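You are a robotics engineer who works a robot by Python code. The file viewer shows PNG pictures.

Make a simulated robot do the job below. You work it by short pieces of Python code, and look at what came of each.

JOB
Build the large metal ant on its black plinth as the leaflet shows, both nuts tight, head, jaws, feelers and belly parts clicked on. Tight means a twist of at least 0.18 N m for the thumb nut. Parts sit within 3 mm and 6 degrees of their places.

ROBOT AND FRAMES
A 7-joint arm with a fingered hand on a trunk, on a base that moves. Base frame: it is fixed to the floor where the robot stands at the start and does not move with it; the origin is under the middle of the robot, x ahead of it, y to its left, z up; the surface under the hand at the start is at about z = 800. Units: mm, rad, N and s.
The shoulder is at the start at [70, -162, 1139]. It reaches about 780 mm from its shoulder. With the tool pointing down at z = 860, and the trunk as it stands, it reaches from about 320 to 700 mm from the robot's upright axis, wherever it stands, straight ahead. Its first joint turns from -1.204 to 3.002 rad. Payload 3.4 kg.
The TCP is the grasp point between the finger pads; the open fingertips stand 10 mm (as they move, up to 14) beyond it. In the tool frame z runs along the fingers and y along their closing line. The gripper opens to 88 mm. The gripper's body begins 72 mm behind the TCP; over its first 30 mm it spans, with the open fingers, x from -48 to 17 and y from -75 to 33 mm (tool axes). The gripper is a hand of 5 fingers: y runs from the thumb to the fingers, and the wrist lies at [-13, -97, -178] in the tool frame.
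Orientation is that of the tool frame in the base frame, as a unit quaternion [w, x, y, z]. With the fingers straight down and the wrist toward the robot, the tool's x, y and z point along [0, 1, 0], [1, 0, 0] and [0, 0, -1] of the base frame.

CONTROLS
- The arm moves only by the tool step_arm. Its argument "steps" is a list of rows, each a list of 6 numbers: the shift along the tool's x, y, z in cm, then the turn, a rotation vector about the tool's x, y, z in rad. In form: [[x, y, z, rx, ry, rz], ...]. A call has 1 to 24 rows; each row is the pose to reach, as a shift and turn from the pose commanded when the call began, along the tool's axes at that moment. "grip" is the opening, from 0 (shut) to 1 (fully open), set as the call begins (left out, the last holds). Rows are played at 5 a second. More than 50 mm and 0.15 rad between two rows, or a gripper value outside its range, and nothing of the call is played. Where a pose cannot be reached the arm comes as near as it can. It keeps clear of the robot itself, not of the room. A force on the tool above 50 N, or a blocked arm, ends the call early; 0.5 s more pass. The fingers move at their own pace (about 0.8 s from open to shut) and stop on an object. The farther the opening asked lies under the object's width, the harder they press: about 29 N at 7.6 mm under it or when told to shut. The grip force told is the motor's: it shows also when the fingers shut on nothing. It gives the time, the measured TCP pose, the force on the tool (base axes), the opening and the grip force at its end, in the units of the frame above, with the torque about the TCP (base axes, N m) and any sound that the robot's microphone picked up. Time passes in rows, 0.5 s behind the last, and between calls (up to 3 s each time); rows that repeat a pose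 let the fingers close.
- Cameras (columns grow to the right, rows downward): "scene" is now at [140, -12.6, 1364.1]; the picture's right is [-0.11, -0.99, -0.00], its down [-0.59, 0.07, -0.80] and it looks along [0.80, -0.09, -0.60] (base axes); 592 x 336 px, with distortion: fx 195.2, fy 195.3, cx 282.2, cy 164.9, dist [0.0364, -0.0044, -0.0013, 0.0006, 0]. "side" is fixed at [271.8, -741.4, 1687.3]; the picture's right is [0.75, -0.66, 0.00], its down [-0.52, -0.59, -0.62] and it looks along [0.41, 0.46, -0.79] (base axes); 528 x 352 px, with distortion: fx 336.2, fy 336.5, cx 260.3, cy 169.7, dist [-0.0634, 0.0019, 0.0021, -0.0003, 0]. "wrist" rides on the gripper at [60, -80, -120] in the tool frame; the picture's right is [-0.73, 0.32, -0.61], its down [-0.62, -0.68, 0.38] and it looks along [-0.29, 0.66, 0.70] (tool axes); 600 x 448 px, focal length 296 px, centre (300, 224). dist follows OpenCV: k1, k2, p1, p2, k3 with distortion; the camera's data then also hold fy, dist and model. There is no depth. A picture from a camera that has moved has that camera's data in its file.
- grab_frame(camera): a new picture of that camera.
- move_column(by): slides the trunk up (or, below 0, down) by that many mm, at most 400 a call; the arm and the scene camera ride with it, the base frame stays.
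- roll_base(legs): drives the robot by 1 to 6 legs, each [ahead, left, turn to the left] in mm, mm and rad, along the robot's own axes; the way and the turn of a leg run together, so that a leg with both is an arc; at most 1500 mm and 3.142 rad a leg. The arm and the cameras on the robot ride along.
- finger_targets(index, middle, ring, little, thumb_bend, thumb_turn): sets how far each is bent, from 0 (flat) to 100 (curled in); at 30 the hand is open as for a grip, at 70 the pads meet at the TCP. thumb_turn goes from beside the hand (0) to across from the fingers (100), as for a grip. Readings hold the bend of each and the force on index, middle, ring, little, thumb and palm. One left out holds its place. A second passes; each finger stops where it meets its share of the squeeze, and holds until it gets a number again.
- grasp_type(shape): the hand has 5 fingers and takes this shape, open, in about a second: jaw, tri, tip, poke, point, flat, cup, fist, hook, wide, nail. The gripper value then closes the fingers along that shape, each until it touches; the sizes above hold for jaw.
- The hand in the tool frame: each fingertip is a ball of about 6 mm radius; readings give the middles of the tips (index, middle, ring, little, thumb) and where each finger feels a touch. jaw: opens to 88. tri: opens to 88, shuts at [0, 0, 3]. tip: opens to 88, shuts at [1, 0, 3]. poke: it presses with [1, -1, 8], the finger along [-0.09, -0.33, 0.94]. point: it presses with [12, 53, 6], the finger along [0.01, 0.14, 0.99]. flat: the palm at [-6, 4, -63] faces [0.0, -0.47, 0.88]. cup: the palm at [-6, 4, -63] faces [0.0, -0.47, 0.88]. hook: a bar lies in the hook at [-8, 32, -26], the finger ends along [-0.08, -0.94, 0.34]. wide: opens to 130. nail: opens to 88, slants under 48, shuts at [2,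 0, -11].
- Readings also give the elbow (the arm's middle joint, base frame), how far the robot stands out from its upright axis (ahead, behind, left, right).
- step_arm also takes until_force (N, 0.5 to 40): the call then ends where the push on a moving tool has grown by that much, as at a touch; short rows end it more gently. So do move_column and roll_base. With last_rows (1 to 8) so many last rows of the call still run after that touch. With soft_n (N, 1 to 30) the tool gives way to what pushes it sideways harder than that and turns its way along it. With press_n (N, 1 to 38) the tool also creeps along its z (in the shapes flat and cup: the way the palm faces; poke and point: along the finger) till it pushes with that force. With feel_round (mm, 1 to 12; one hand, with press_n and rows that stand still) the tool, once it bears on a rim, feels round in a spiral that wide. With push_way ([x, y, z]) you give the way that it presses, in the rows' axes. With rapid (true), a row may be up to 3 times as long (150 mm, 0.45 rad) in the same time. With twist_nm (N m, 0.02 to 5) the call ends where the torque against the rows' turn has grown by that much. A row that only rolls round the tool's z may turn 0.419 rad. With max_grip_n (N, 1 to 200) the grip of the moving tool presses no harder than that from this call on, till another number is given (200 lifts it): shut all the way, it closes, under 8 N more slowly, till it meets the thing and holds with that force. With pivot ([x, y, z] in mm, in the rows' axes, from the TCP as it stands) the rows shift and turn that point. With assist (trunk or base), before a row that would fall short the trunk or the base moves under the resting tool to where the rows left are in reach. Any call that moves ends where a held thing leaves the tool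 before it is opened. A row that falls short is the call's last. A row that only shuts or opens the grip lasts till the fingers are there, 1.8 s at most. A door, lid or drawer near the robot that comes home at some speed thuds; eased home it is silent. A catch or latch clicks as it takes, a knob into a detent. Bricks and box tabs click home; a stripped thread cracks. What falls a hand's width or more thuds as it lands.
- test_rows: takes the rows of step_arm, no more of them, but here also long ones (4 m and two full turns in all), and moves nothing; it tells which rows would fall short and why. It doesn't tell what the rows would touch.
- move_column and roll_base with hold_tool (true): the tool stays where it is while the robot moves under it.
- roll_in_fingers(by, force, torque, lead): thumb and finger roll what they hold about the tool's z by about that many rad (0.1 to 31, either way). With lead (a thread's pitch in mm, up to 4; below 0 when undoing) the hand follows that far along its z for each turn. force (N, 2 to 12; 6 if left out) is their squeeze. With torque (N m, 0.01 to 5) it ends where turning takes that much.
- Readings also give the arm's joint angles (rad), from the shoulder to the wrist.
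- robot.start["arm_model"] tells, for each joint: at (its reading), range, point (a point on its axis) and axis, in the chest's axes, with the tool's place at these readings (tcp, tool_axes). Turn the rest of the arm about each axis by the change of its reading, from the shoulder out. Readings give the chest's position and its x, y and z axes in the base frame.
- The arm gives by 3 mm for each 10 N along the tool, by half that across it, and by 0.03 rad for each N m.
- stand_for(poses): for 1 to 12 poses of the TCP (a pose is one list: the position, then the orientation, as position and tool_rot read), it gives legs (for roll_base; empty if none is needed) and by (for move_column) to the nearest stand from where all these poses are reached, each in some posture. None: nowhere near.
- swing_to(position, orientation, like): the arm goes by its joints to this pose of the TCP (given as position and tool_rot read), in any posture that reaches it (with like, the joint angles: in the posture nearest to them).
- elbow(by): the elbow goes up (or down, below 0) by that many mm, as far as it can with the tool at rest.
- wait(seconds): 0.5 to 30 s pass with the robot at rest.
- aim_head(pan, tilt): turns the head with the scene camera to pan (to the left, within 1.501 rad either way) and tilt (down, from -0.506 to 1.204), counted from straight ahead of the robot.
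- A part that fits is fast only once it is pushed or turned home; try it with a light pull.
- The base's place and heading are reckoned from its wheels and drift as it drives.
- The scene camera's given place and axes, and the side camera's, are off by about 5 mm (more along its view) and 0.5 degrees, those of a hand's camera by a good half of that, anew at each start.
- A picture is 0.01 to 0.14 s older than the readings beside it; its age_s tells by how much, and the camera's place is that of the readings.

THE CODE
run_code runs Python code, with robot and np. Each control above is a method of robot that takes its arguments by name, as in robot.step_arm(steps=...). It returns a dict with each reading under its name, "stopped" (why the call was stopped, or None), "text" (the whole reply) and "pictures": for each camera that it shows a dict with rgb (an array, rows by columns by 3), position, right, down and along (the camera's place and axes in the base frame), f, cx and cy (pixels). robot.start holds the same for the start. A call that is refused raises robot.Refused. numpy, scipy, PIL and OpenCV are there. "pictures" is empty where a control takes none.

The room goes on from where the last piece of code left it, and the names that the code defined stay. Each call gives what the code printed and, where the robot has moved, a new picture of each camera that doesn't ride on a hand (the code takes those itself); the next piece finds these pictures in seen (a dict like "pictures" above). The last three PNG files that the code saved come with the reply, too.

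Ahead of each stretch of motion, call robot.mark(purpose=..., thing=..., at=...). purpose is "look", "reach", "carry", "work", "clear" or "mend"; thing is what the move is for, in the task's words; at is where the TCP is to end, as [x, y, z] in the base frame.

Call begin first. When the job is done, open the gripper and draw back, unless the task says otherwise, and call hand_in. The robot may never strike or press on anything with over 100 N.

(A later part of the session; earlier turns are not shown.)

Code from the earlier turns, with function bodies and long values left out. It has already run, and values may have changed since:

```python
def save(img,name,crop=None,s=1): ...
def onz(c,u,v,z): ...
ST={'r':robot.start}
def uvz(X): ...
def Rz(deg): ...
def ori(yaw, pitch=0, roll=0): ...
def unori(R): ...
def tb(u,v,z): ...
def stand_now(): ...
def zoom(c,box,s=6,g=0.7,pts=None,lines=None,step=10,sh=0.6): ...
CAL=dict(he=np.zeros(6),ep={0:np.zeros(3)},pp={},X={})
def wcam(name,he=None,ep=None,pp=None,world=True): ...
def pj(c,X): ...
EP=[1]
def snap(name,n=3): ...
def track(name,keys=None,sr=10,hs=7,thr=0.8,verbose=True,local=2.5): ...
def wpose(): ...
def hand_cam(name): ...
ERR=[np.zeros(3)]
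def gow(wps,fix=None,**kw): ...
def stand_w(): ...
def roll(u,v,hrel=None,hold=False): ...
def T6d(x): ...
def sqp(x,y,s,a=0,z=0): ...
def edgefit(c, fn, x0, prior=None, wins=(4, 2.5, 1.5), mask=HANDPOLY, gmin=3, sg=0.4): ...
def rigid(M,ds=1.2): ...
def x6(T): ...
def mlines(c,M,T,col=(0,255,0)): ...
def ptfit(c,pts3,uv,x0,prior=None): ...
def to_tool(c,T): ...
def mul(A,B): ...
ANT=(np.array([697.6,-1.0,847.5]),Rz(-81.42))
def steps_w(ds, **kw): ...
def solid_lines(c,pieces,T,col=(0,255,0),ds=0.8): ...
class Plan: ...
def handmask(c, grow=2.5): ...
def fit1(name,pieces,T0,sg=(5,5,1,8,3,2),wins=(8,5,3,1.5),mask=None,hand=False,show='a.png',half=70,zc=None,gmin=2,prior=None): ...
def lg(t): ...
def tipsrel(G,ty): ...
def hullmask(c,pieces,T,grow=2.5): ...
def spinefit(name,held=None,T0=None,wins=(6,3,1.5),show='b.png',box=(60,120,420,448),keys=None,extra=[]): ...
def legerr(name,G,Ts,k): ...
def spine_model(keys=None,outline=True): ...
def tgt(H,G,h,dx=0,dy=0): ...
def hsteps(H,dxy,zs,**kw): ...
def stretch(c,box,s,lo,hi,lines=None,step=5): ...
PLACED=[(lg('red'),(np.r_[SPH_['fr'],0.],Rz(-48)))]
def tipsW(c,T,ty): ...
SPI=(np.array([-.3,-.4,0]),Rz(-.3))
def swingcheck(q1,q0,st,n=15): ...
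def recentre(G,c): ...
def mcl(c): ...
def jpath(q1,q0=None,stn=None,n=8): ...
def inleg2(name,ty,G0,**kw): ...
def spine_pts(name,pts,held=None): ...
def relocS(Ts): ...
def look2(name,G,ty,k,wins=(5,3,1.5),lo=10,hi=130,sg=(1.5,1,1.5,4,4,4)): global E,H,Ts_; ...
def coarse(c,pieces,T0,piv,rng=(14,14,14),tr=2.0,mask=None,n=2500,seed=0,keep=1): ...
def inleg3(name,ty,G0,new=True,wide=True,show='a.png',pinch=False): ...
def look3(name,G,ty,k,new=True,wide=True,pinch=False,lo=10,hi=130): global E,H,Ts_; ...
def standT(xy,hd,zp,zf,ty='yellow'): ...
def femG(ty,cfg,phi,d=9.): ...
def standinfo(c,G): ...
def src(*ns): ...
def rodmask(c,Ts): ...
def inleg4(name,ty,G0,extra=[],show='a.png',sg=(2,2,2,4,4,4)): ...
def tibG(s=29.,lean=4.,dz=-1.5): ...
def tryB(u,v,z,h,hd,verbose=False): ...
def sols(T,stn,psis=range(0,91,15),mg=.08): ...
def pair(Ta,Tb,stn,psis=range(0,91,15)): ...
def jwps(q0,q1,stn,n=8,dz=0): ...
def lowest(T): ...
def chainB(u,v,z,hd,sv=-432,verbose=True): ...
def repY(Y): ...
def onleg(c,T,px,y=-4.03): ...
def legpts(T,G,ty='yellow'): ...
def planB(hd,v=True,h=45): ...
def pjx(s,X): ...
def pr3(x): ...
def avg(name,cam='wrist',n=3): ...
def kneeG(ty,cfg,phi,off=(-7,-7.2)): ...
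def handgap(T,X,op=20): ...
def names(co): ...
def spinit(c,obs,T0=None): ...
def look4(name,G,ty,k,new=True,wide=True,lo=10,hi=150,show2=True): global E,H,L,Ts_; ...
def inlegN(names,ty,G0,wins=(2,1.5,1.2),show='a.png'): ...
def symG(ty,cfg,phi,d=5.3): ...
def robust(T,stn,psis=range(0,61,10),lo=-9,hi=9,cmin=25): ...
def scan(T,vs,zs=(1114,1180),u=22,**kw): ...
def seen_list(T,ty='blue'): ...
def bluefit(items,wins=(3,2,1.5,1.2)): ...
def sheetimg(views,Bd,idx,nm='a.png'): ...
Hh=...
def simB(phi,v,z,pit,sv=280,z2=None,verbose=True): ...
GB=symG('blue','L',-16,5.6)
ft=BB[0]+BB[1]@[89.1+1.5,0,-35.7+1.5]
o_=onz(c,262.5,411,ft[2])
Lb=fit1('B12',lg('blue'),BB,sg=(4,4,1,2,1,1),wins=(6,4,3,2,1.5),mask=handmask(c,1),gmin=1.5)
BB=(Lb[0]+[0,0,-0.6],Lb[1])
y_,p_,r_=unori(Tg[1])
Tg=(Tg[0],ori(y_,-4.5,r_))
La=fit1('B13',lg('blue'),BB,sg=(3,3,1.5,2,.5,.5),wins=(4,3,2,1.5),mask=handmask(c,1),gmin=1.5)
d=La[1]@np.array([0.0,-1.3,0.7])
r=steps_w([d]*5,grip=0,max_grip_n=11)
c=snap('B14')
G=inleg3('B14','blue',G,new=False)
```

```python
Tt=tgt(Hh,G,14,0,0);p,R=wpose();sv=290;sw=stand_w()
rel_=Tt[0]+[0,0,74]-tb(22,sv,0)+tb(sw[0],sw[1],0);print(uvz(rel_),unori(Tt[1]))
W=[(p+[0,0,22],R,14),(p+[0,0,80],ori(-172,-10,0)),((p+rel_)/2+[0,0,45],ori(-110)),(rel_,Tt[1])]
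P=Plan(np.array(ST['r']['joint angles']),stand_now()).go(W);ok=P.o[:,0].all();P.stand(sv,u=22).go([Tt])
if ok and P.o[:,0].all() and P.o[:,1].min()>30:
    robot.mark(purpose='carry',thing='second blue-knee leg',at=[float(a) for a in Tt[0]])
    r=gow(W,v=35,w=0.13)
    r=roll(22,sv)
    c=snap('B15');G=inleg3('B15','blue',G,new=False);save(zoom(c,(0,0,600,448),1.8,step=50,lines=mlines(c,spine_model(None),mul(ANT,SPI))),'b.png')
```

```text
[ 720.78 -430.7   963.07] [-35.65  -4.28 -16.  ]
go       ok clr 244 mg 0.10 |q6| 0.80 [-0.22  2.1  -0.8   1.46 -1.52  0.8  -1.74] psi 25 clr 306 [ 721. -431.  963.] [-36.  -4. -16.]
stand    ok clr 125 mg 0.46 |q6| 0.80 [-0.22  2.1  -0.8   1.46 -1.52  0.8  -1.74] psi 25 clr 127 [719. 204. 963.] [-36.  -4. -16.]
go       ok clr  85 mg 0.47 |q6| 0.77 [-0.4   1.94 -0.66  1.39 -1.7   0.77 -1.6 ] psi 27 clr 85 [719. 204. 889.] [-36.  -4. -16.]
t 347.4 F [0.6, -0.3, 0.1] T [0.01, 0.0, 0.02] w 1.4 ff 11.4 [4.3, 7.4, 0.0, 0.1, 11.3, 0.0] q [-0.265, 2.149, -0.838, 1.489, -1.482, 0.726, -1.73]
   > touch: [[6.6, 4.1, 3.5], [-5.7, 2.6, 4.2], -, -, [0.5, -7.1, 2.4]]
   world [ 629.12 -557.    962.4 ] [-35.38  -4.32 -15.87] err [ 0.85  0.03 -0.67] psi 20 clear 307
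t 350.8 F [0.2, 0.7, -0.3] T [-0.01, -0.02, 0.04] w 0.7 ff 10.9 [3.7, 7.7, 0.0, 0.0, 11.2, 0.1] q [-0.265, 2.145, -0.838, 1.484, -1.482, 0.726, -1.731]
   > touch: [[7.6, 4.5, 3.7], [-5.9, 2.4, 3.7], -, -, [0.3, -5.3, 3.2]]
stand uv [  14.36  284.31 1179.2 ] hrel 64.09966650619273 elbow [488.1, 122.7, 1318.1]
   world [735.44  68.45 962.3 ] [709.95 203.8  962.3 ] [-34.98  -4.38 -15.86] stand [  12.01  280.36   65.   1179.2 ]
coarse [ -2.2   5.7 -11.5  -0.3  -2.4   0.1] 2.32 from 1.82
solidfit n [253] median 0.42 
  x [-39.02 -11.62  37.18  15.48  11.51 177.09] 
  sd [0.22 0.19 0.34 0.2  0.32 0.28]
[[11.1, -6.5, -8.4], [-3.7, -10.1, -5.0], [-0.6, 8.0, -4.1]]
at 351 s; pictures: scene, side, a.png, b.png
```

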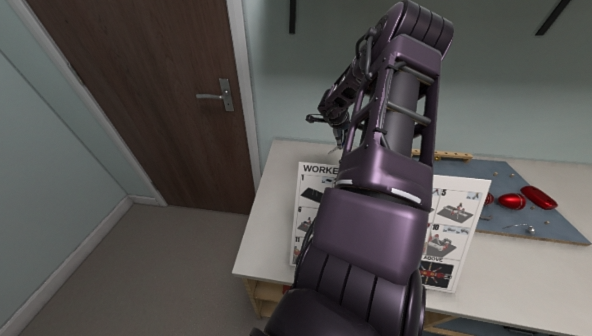

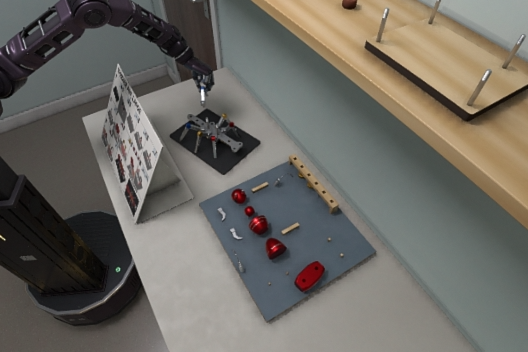

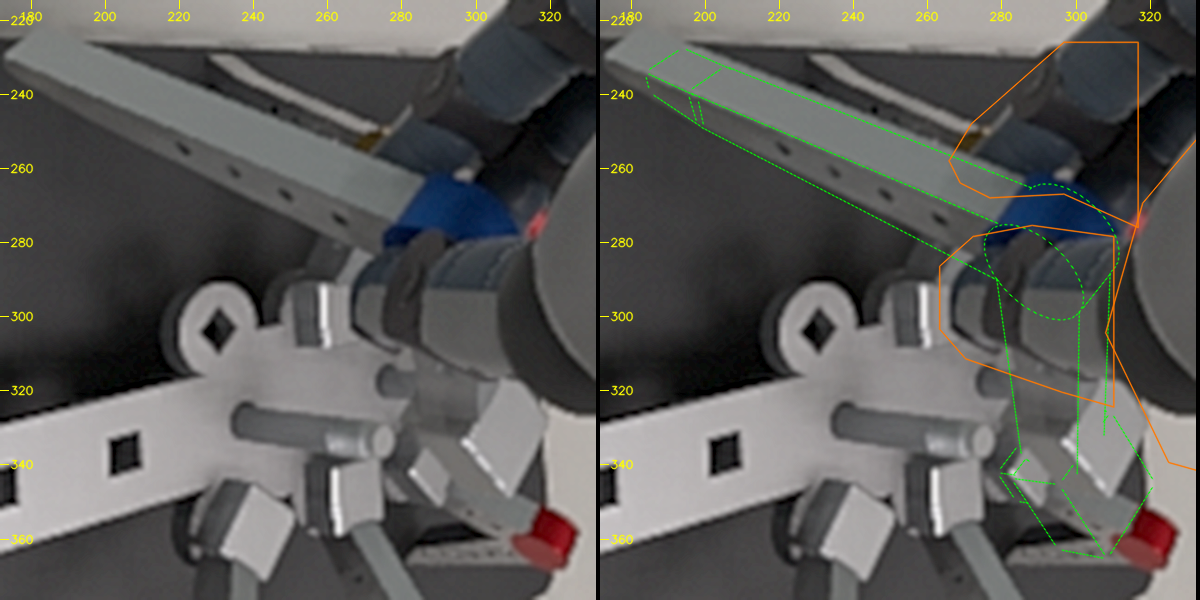

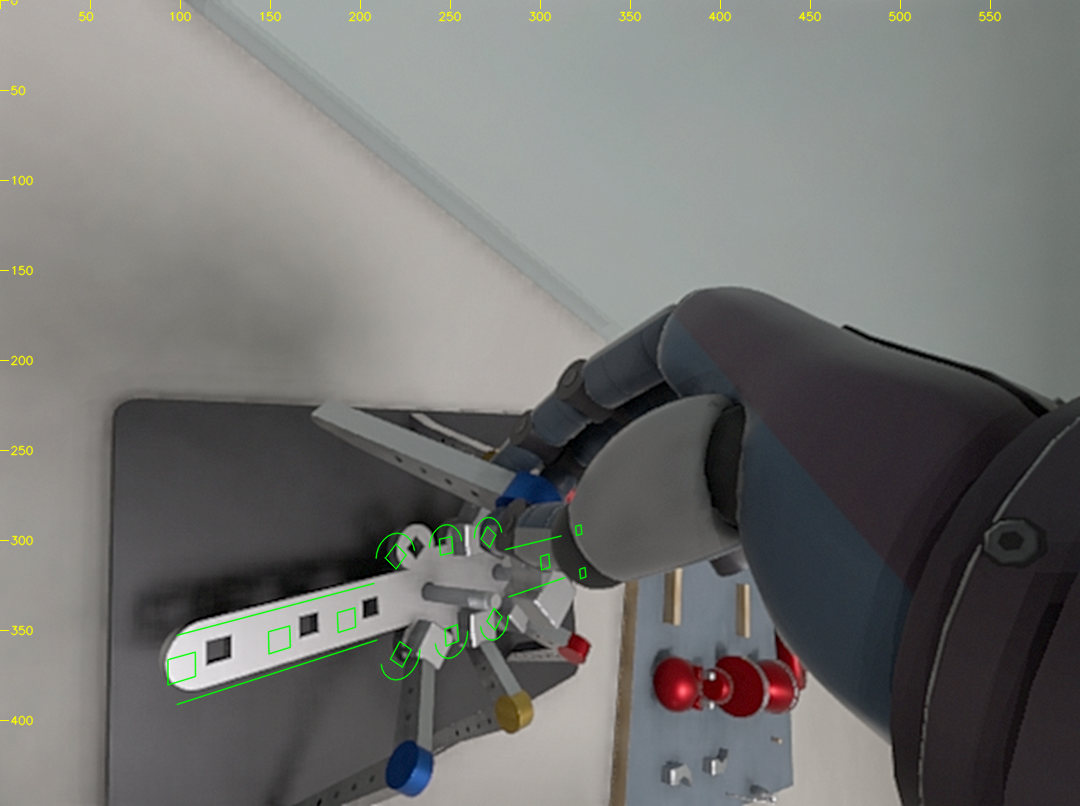

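```python
T0=spinit(c,dict(hl=(230.5,303.5),b1=(205.5,337),b2=(171.5,346.5),b3=(121.5,361)))
G0=T6d([-36,-1.7,39.22,4.23,16.27,176.9]);h=hand_cam('B15');x0=x6(G0)
cs=np.array([(7.86,7.69,11.37),(-7.86,7.69,11.37),(-7.86,-7.69,11.37),(89.1+2,4,-35.7+1.2),(45.5,0,30.2)]);print(pj(h,cs@G0[1].T+G0[0]))
x=ptfit(h,cs[:4],np.array([(297,334.5),(308.3,349),(319,330),(173.5,229.5)]),x0,lambda x:np.r_[(T6d(x)[0]+T6d(x)[1]@cs[4]-(G0[0]+G0[1]@cs[4]))/1.5,(x[3:]-x0[3:])/8])
Ts_=T0;G=inlegN(['B15'],'blue',T6d(x),wins=(2.5,1.5,1.2));print(c['r']['fingertips'])
Ts_=spinefit('B15',(lg('blue'),G),T0,wins=(3,2,1.5),show=None);relocS(Ts_)
Ts_=spinefit('B15',(lg('blue'),G),mul(ANT,SPI),wins=(3,2,1.5),box=(80,240,340,420));H,L,E=legerr('B15',G,Ts_,'hl');print(stand_w())
```

```text
ptfit [701.29 -12.15 847.13 -81.56   0.01  -0.01] rms 0.18879345447817683
[[297.79 331.53]
 [310.64 346.79]
 [319.95 325.27]
 [168.38 233.24]
 [294.89 277.92]]
ptfit [-36.62  -2.97  40.42   6.66  17.7  176.33] rms 0.5585680108588843
solidfit n [288] median 0.16 
  x [-35.86  -3.06  38.52   5.61  16.8  174.17] 
  sd [0.16 0.19 0.32 0.17 0.26 0.22]
[[7.8, -7.8, -11.2], [-6.9, -9.1, -6.2], [-0.9, 8.2, -5.6]]
[[8.7, 7.2, 4.2], [-6.8, 6.4, 3.6], [-21.2, -3.5, -54.4], [-30.5, -4.7, -59.5], [0.9, -10.2, 3.0]]
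edgefit n 357 median 0.09 x [701.05 -10.02 848.85 -82.34   1.7   -0.22] sd [0.13 0.36 0.4  0.12 0.44 0.52]
epoch 15 [ 2.44 14.5 ] 1.52
edgefit n 353 median 0.09 x [697.12  -0.66 848.83 -81.77   1.86  -0.11] sd [0.16 0.43 0.4  0.17 0.57 0.5 ]
leg in hole frame [ 2.08 19.96 85.1  -0.03  0.56 -4.45] peg tip [ 1.96 19.05 73.43]
[   4.78  281.39   65.62 1179.2 ]
at 351 s; pictures: a.png, b.png
```

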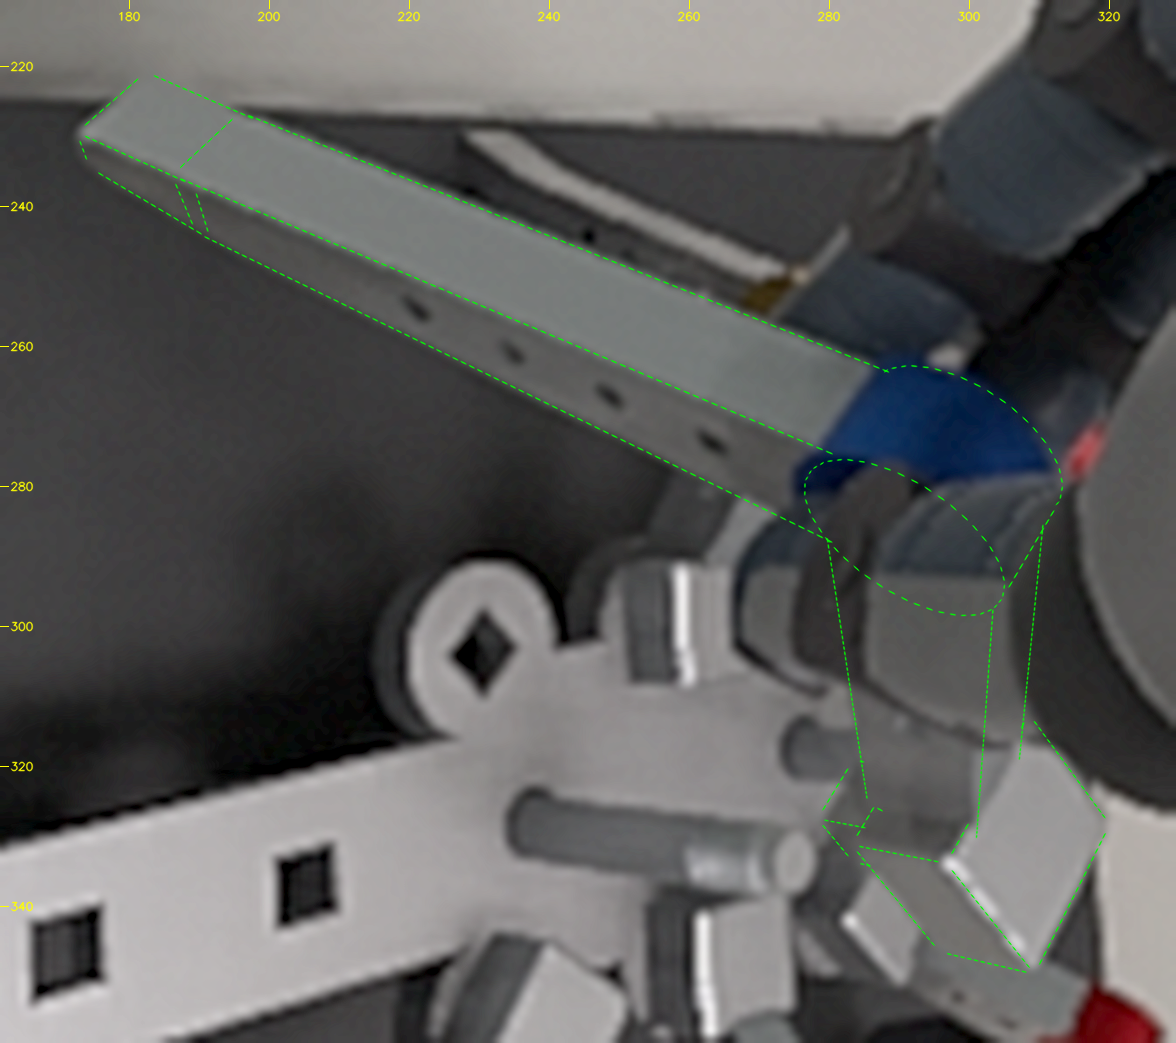

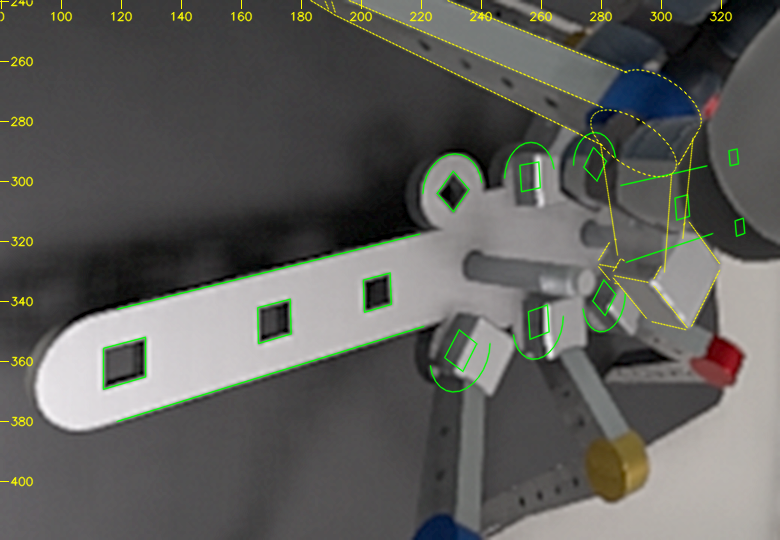

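```python
def spinefit(name,held=None,T0=None,wins=(6,3,1.5),show='b.png',box=(60,120,420,448),keys=None,extra=[],st=.08):
    c=wcam(name);T0=mul(ANT,SPI) if T0 is None else T0;m=handmask(c)+list(extra)
    if held is not None: m+=hullmask(c,held[0],mul((c['tp'],c['tR']),held[1]))
    for P_,Tr in PLACED: m+=hullmask(c,P_,mul(T0,Tr),3.5)
    m+=rodmask(c,T0);x0=x6(T0);M=spine_model(keys)
    x=edgefit(c,rigid(M,.8),x0,lambda x:(x-np.r_[x0[:2],847,x0[3],0,0])/[5,5,1.0,1.5,st,st],wins=wins,mask=m,gmin=2);T=T6d(x)
    if show: save(zoom(c,box,3,lines=mlines(c,M,T)+([] if held is None else solid_lines(c,held[0],mul((c['tp'],c['tR']),held[1]),(255,255,0))),step=20),show)
    return T
Ts_=spinefit('B15',(lg('blue'),G),mul(ANT,SPI),wins=(3,2,1.5),show=None);relocS(Ts_)
Ts_=spinefit('B15',(lg('blue'),G),mul(ANT,SPI),wins=(3,2,1.5),show=None);H,L,E=legerr('B15',G,Ts_,'hl');print(stand_w())
Tt=tgt(H,G,17,0.3,0);P=Plan(np.array(ST['r']['joint angles']),stand_now()).go([(Tt[0]+[0,0,25],Tt[1]),Tt])
if P.o[:,0].all() and P.o[:,1].min()>30:
    r=gow([(Tt[0]+[0,0,42],Tt[1]),Tt],v=25,w=0.08)
    G=look4('B16',G,'blue','hl',wide=False)
```

```text
edgefit n 353 median 0.09 x [697.11  -0.62 848.8  -81.78   1.93  -0.01] sd [0.15 0.37 0.4  0.15 0.45 0.16]
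epoch 15 [ 2.69 14.31] 1.58
edgefit n 353 median 0.09 x [697.16  -0.76 848.8  -81.72   1.93  -0.01] sd [0.15 0.37 0.4  0.15 0.45 0.16]
leg in hole frame [ 2.23 19.92 85.05 -0.01  0.68 -4.44] peg tip [ 2.09 19.01 73.38]
[   4.68  280.51   65.68 1179.2 ]
go       ok clr  88 mg 0.43 |q6| 0.73 [-0.39  1.88 -0.63  1.21 -1.48  0.77 -1.89] psi 29 clr 88 [721. 202. 894.] [-34.  -9. -15.]
t 352.5 F [-0.1, -0.8, -1.1] T [0.01, 0.07, 0.0] w 0.7 ff 11.3 [3.9, 7.7, 0.1, 0.0, 11.3, 0.0] q [-0.351, 1.902, -0.695, 1.248, -1.485, 0.752, -1.876]
   > touch: [[7.2, 3.4, 3.8], [-5.6, 3.5, 3.2], -, -, [0.1, -6.0, 4.1]]
   world [745.11  61.75 895.1 ] [-34.13  -8.63 -14.75] err [-0.73 -2.7   0.96] psi 28 clear 90
edgefit n 316 median 0.09 x [697.9   -2.23 847.56 -81.8    1.42   0.04] sd [0.14 0.2  0.26 0.1  0.16 0.16]
solidfit n [292] median 0.26 
  x [-35.64  -3.08  38.53   5.91  16.26 173.75] 
  sd [0.17 0.18 0.32 0.16 0.27 0.22]
[[7.5, -7.8, -10.7], [-7.3, -9.2, -5.9], [-1.4, 8.2, -5.1]]
leg in hole frame [-1.42  0.26 19.41 -0.18  0.26 -0.2 ] peg tip [-1.47  0.22  7.71]
cam [127.  74. 156.] [[8.7, 7.2, 4.2], [-6.8, 6.4, 3.6], [0.9, -10.2, 3.0]]
at 353 s; pictures: scene, side, a.png, b.png
```

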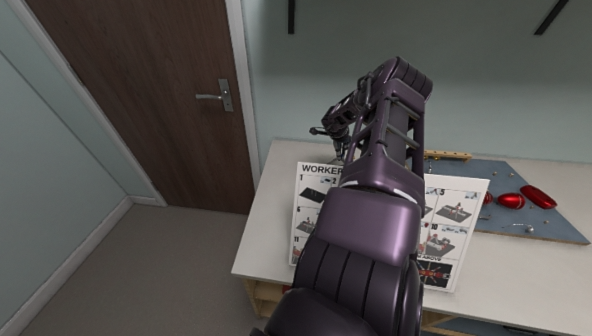

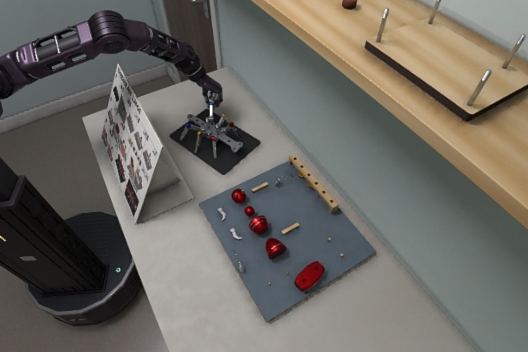

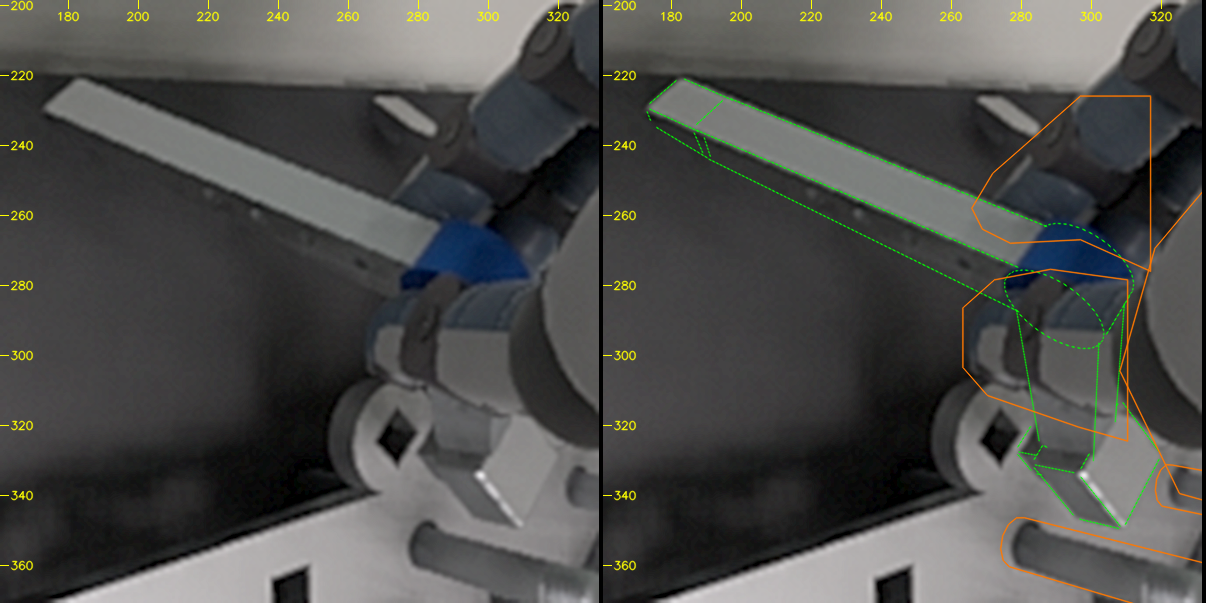

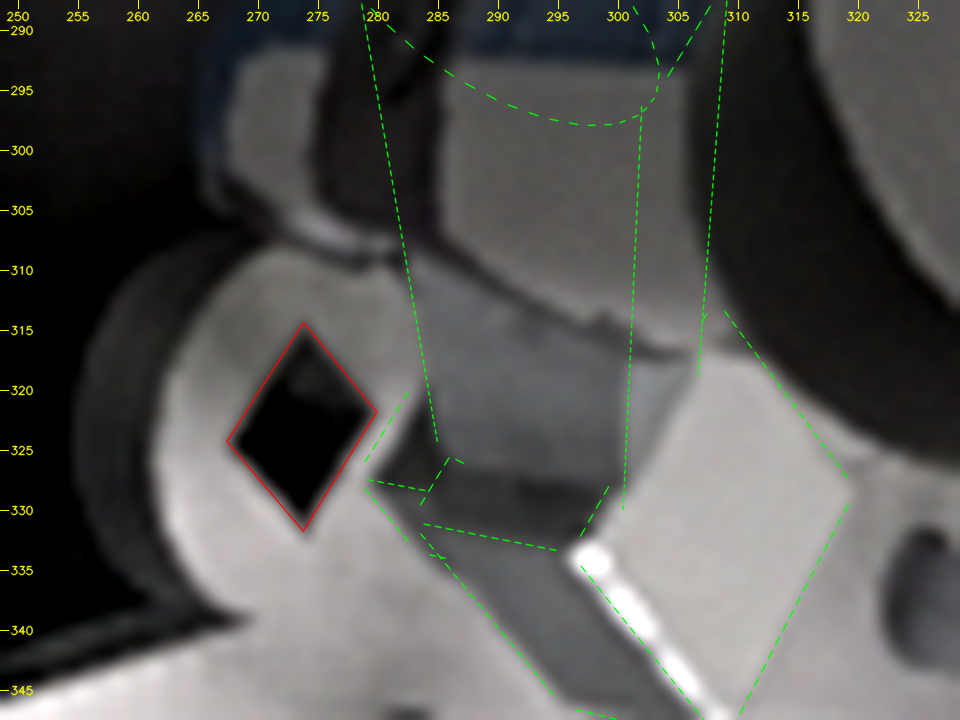

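```python
def spinefit(name,held=None,T0=None,wins=(6,3,1.5),show='b.png',box=(60,120,420,448),keys=None,extra=[],tilt=(0.15,0)):
    c=wcam(name);T0=mul(ANT,SPI) if T0 is None else T0;m=handmask(c)+list(extra)
    if held is not None: m+=hullmask(c,held[0],mul((c['tp'],c['tR']),held[1]))
    for P_,Tr in PLACED: m+=hullmask(c,P_,mul(T0,Tr),3.5)
    m+=rodmask(c,T0);x0=x6(T0)[:4];M=spine_model(keys);fn_=rigid(M,.8)
    x=edgefit(c,lambda x:fn_(np.r_[x,tilt]),x0,lambda x:(x-np.r_[x0[:2],847,x0[3]])/[5,5,1.0,1.5],wins=wins,mask=m,gmin=2);T=T6d(np.r_[x,tilt])
    if show: save(zoom(c,box,3,lines=mlines(c,M,T)+([] if held is None else solid_lines(c,held[0],mul((c['tp'],c['tR']),held[1]),(255,255,0))),step=20),show)
    return T
G=inlegN(['B15','B16'],'blue',G,show=None)
for tl in ((0.15,0),(0.6,0),(1.4,0)):
    T_=spinefit('B16',(lg('blue'),G),Ts_,wins=(3,2,1.5),tilt=tl,box=(60,200,360,448));legerr('B16',G,T_,'hl')
# the seated legs as a second depth cue
c=wcam('B16');T_=spinefit('B16',(lg('blue'),G),Ts_,wins=(3,2,1.5),box=(60,200,360,448))
```

```text
solidfit n [287, 282] median 0.21 
  x [-35.65  -3.17  38.25   5.93  16.   173.79] 
  sd [0.13 0.14 0.26 0.11 0.2  0.16]
[[7.3, -7.9, -10.7], [-7.4, -9.2, -6.0], [-1.6, 8.1, -5.2]]
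edgefit n 333 median 0.14 x [698.26  -2.76 848.13 -81.23] sd [0.13 0.16 0.26 0.05]
leg in hole frame [-1.4   0.28 19.77 -0.73 -0.36  0.76] peg tip [-1.33  0.43  8.07]
edgefit n 330 median 0.09 x [698.2   -2.44 848.22 -81.46] sd [0.12 0.15 0.25 0.05]
leg in hole frame [-1.54  0.28 19.45 -0.5  -0.06  0.42] peg tip [-1.53  0.36  7.75]
edgefit n 320 median 0.09 x [697.86  -2.25 847.55 -81.82] sd [0.14 0.16 0.26 0.07]
leg in hole frame [-1.33  0.32 19.71 -0.15  0.48 -0.17] peg tip [-1.43  0.29  8.01]
edgefit n 333 median 0.14 x [698.26  -2.76 848.13 -81.23] sd [0.13 0.16 0.26 0.05]
at 353 s; pictures: b.png
```

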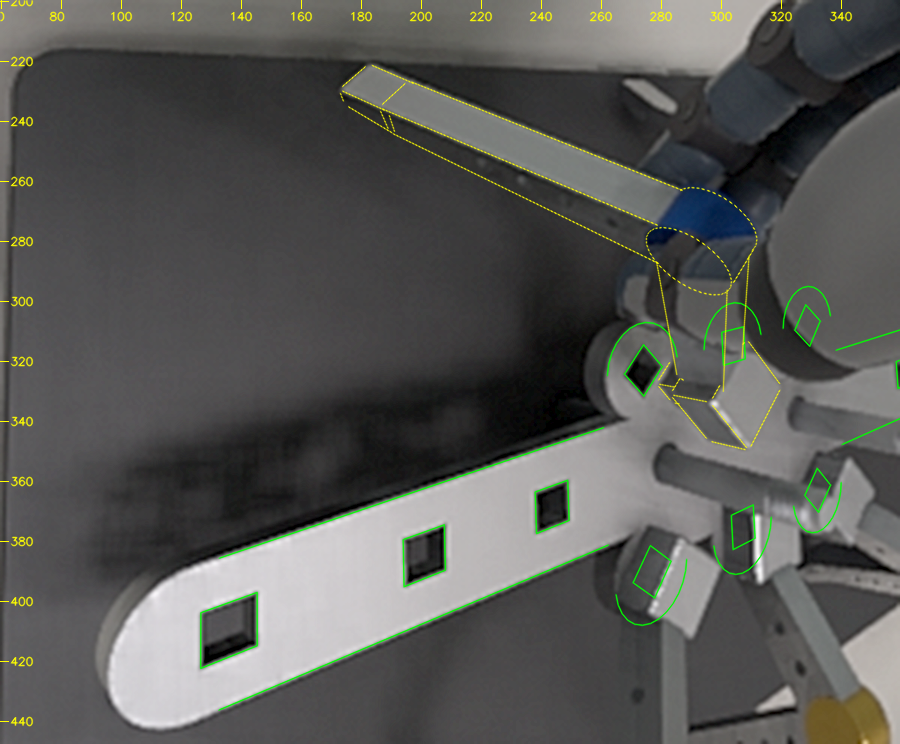

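```python
Ts_=spinefit('B16',(lg('blue'),G),Ts_,wins=(3,2,1.5),tilt=(.6,0),show=None);H,L,E=legerr('B16',G,Ts_,'hl')
r=hsteps(H,(1.85,-0.25),[2,4.3,6.0])
c=snap('B17');Ts_=spinefit('B17',(lg('blue'),G),Ts_,wins=(4,2,1.5),tilt=(.6,0),show=None);G=inlegN(['B17'],'blue',G);H,L,E=legerr('B17',G,Ts_,'hl')
uv=pj(c,H[0]);save(stretch(c,(uv[0]-20,uv[1]-25,uv[0]+40,uv[1]+28),15,10,190,lines=[(pj(c,sqp(0,0,8.1)@H[1].T+H[0]),(255,0,0))]),'b.png')
```

```text
edgefit n 330 median 0.09 x [698.2   -2.44 848.22 -81.46] sd [0.12 0.15 0.25 0.05]
leg in hole frame [-1.54  0.28 19.45 -0.5  -0.06  0.42] peg tip [-1.53  0.36  7.75]
t 353.6 F [-0.6, -0.1, -0.3] T [0.01, -0.03, -0.01] w 2.4 ff 11.4 [4.8, 7.6, 0.0, 0.0, 11.4, 0.1] q [-0.372, 1.881, -0.66, 1.229, -1.503, 0.763, -1.874]
   > touch: [[8.7, 5.5, 2.8], [-8.5, 3.3, 3.0], -, -, [0.0, -4.7, 3.6]]
   moved [ 0.66  1.62 -6.2 ] world [745.77  63.37 888.9 ] [-34.13  -8.63 -14.75] clear 87
edgefit n 340 median 0.09 x [696.77  -1.34 847.43 -81.45] sd [0.12 0.15 0.26 0.05]
solidfit n [230] median 0.37 
  x [-35.67  -2.13  39.52   4.95  18.2  175.  ] 
  sd [0.15 0.25 0.32 0.21 0.25 0.26]
[[8.4, -8.4, -10.0], [-8.2, -8.5, -4.6], [0.1, 7.8, -5.7]]
leg in hole frame [-0.12 -1.94 12.69  0.16 -2.35  1.91] peg tip [ 0.35 -1.55  1.01]
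at 354 s; pictures: scene, side, a.png, b.png
```

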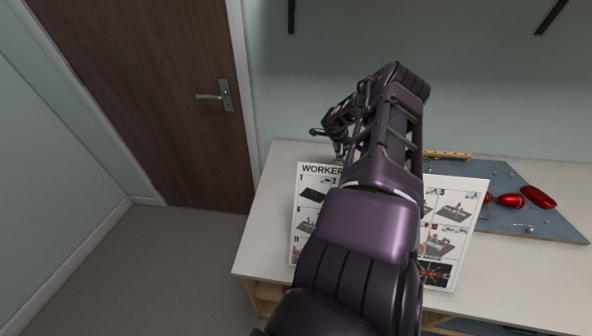

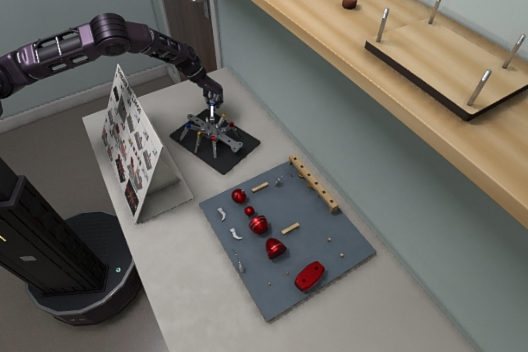

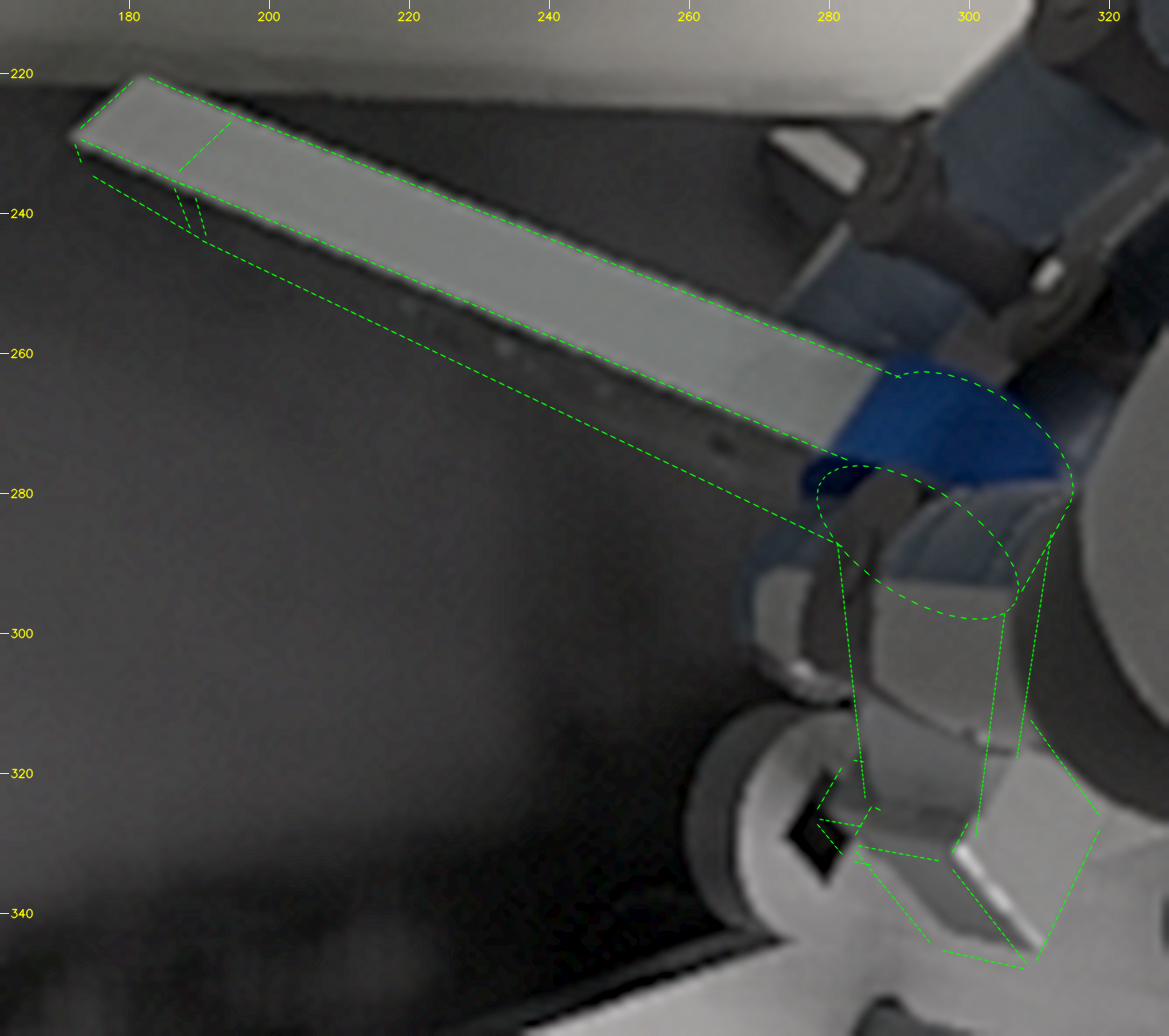

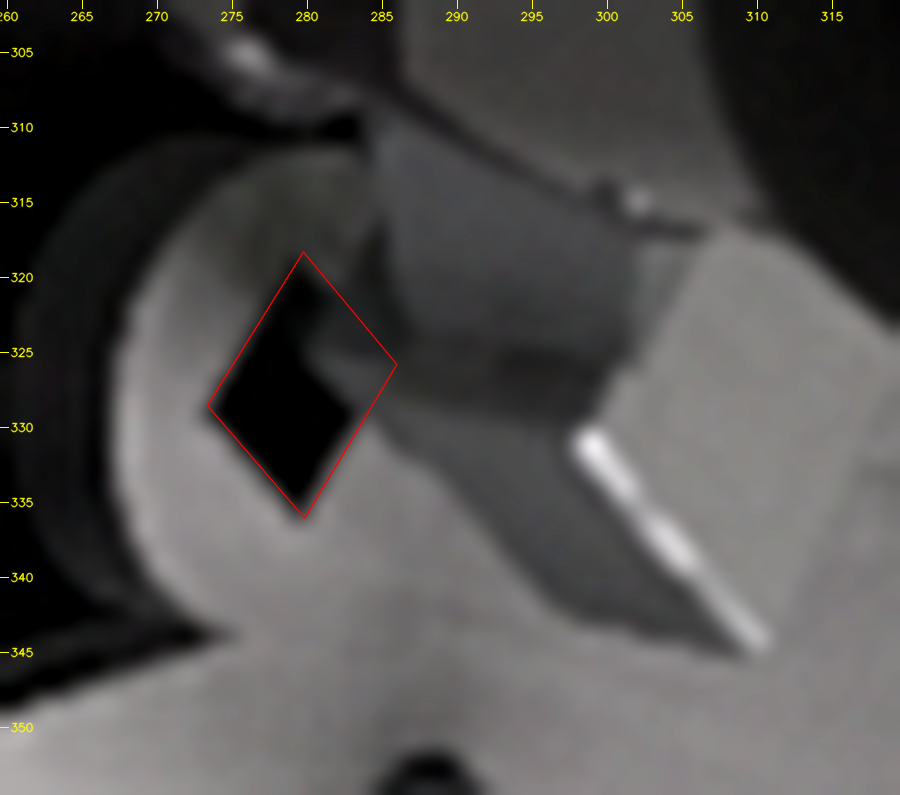

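```python
h=hand_cam('B17');x0=x6(G);print(c['r']['fingertips'])
x=ptfit(h,cs[[0,1,3]],np.array([(297.7,331),(309.8,346.3),(172,228.7)]),x0,lambda x:np.r_[(T6d(x)[0]+T6d(x)[1]@cs[4]-(G0[0]+G0[1]@cs[4]+[0,-1,0]))/1.0,(x[3:]-x0[3:])/8])
G=inlegN(['B17'],'blue',T6d(x),wins=(2.5,2,1.5,1.2));H,L,E=legerr('B17',G,Ts_,'hl')
```

```text
[[8.3, 8.3, 2.8], [-9.1, 6.4, 2.9], [-21.2, -3.5, -54.4], [-30.5, -4.7, -59.5], [1.0, -8.9, 2.7]]
ptfit [-35.86  -0.8   39.16   4.27  17.1  173.67] rms 0.13023009986437037
solidfit n [263] median 0.28 
  x [-35.66  -0.65  39.01   3.74  17.43 173.57] 
  sd [0.17 0.18 0.33 0.17 0.33 0.23]
[[7.7, -8.4, -9.8], [-9.0, -8.2, -4.6], [-0.3, 7.9, -5.4]]
leg in hole frame [ 0.16 -3.46 12.96  1.39 -1.73  0.8 ] peg tip [ 0.51 -3.29  1.27]
at 354 s; pictures: a.png
```

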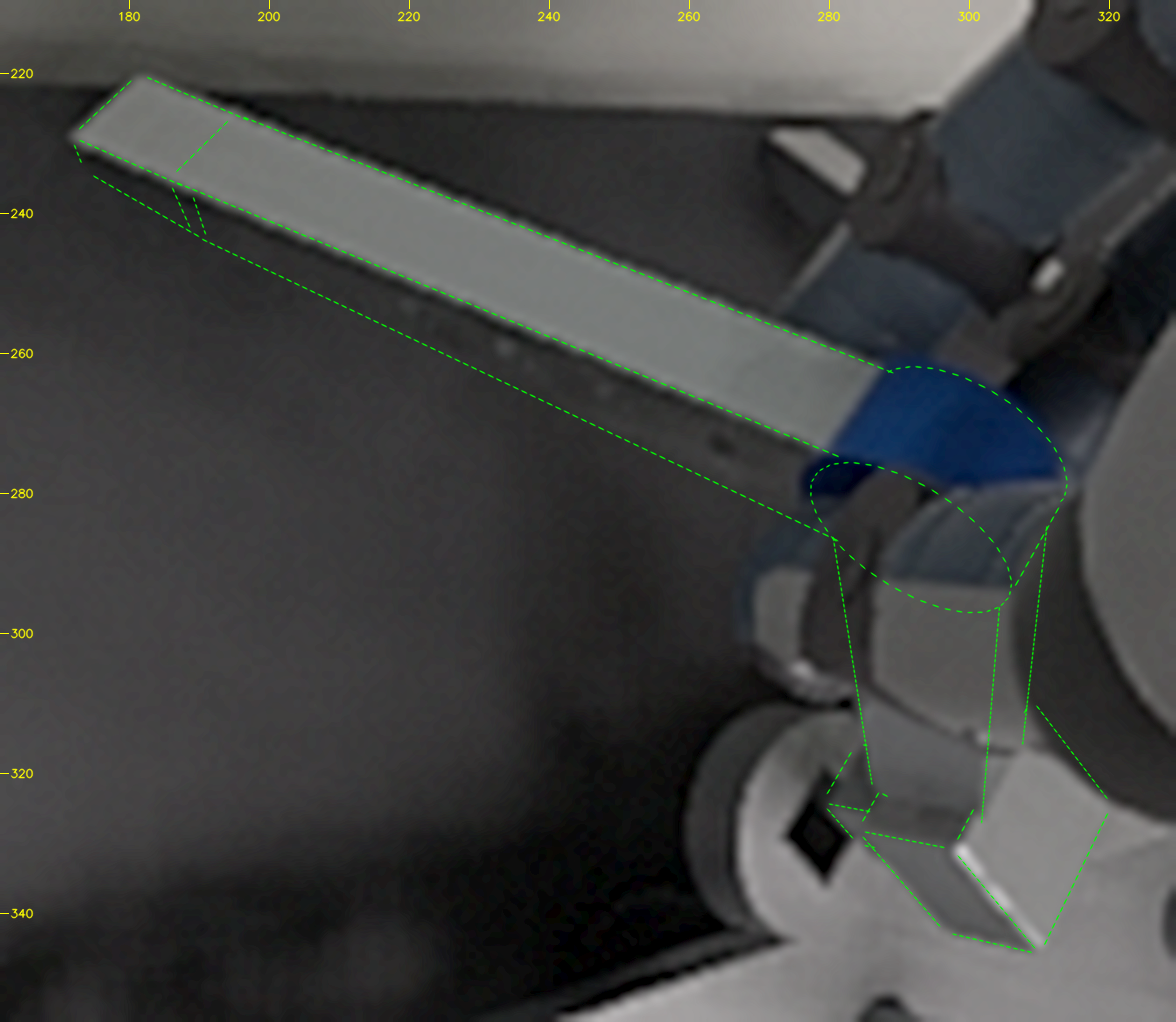

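```python
ERR[0]=np.zeros(3);Tt=tgt(H,G,13.0,0.35,0.1);p,R=wpose();print(Tt[0]-p)
r=gow([Tt],v=10,w=0.06)
c=snap('B18');print(c['r']['fingertips']);Ts_=spinefit('B18',(lg('blue'),G),Ts_,wins=(4,2,1.5),tilt=(.6,0),show=None);G=inlegN(['B18'],'blue',G,wins=(3,2,1.5,1.2));H,L,E=legerr('B18',G,Ts_,'hl')
uv=pj(c,H[0]);save(stretch(c,(uv[0]-20,uv[1]-25,uv[0]+40,uv[1]+28),15,10,190,lines=[(pj(c,sqp(0,0,8.1)@H[1].T+H[0]),(255,0,0))]),'b.png')
```

```text
[-1.57  2.58 -1.28]
t 354.6 F [-0.2, 0.2, -0.8] T [0.0, -0.02, 0.02] w 3.5 ff 11.4 [4.4, 8.8, 0.1, 0.0, 11.4, 0.0] q [-0.426, 1.878, -0.599, 1.236, -1.545, 0.808, -1.817]
   > touch: [[8.1, 4.2, 2.7], [-6.8, 4.1, 2.4], -, -, [0.5, -5.7, 2.4]]
   world [745.5   65.86 886.8 ] [-35.58  -7.84 -16.21] err [ 1.3  -0.12 -0.82] psi 30 clear 84
[[8.3, 8.3, 2.8], [-9.3, 7.5, 2.8], [-21.2, -3.5, -54.4], [-30.5, -4.7, -59.5], [0.8, -9.4, 3.1]]
edgefit n 293 median 0.07 x [698.72  -2.08 847.79 -81.37] sd [0.15 0.17 0.27 0.07]
solidfit n [282] median 0.26 
  x [-35.6    0.89  38.66   1.12  17.52 173.59] 
  sd [0.16 0.18 0.33 0.15 0.27 0.21]
[[7.3, -8.8, -10.2], [-9.5, -9.0, -4.8], [-0.3, 8.4, -6.1]]
leg in hole frame [ 0.87 -0.77 11.64  2.55 -0.74  0.69] peg tip [ 1.02 -0.62 -0.06]
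at 355 s; pictures: scene, side, a.png, b.png
```

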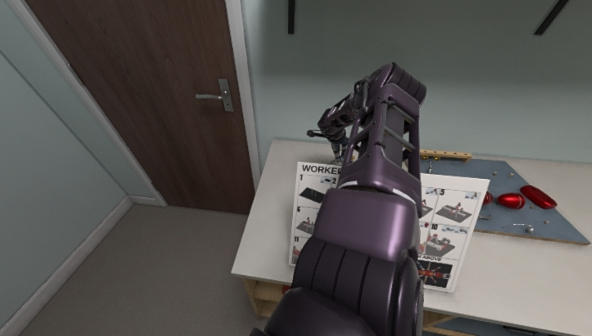

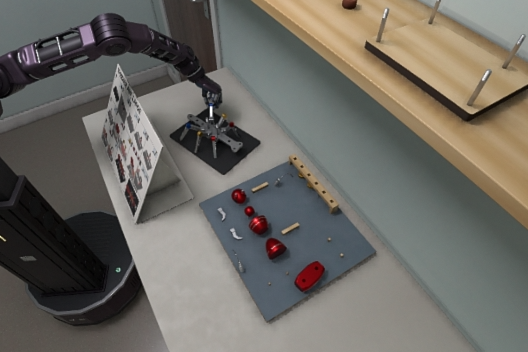

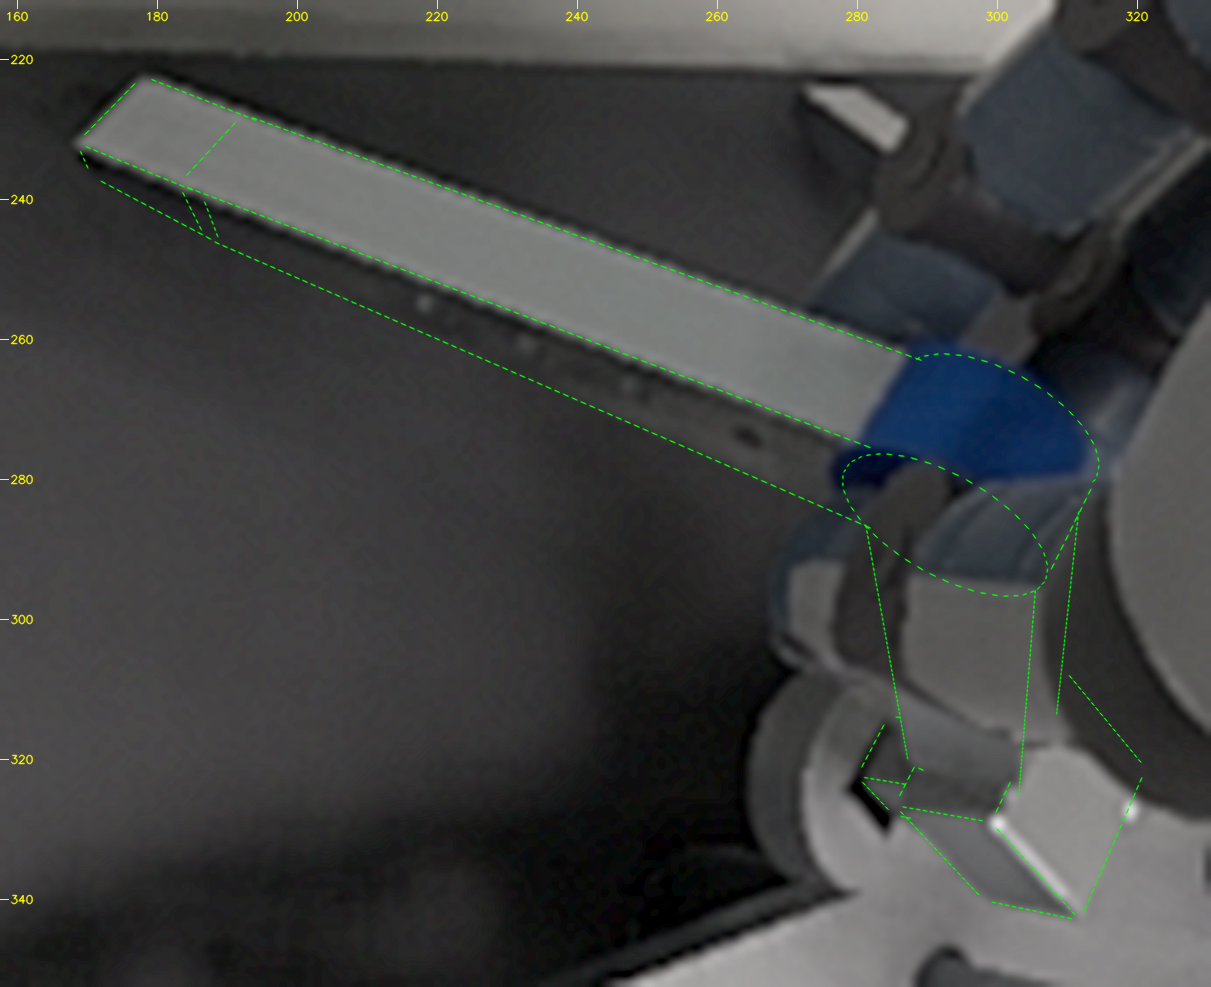

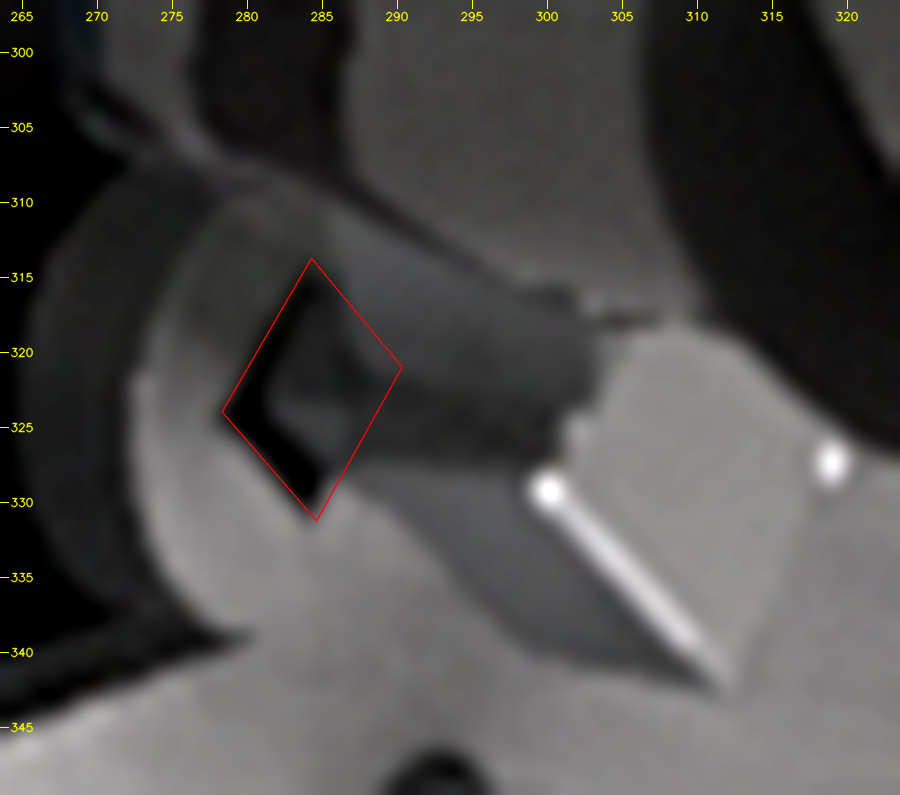

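```python
p,R=wpose();Rr=Rz(-2.3);piv=L[0]+L[1]@[0,0,-11]
p1=piv+Rr@(p-piv)+H[1]@np.array([-0.2,0.25,0]);R1=Rr@R
ERR[0]=np.zeros(3);r=gow([(p1+[0,0,-0.3],R1),(p1+[0,0,-5],R1)],v=1.7,w=0.025,acc=1)
c=snap('B19');print(c['r']['fingertips']);Ts_=spinefit('B19',(lg('blue'),G),Ts_,wins=(4,2,1.5),tilt=(.6,0),show=None);G2=inlegN(['B19'],'blue',G,wins=(4,3,2,1.5,1.2));H,L,E=legerr('B19',G2,Ts_,'hl')
uv=pj(c,H[0]);save(stretch(c,(uv[0]-20,uv[1]-25,uv[0]+40,uv[1]+28),15,10,190,lines=[(pj(c,sqp(0,0,8.1)@H[1].T+H[0]),(255,0,0))]),'b.png')
```

```text
t 356.0 F [0.0, -0.6, -0.2] T [0.03, -0.01, -0.02] w 2.9 ff 11.2 [4.5, 8.8, 0.0, 0.0, 11.6, 0.0] q [-0.461, 1.85, -0.538, 1.199, -1.55, 0.848, -1.808]
   > touch: [[6.8, 3.5, 3.0], [-7.3, 4.4, 1.6], -, -, [-0.7, -5.2, 1.9]]
   world [744.61  65.34 881.8 ] [-37.82  -7.82 -16.46] err [-1.91  0.7  -0.  ] psi 32 clear 80
[[8.3, 8.3, 2.8], [-9.3, 7.5, 2.8], [-21.2, -3.5, -54.4], [-30.5, -4.7, -59.5], [0.8, -9.4, 3.1]]
edgefit n 279 median 0.07 x [696.72  -2.28 847.39 -81.51] sd [0.18 0.19 0.3  0.08]
solidfit n [293] median 0.28 
  x [-37.14   0.76  37.65   1.07  15.17 173.82] 
  sd [0.16 0.19 0.35 0.16 0.3  0.21]
[[7.6, -9.0, -9.4], [-9.4, -9.0, -4.7], [-0.1, 8.3, -5.7]]
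leg in hole frame [ 0.01 -0.13  8.64  0.83  1.82  0.9 ] peg tip [-0.36  0.05 -3.05]
at 356 s; pictures: scene, side, a.png, b.png
```

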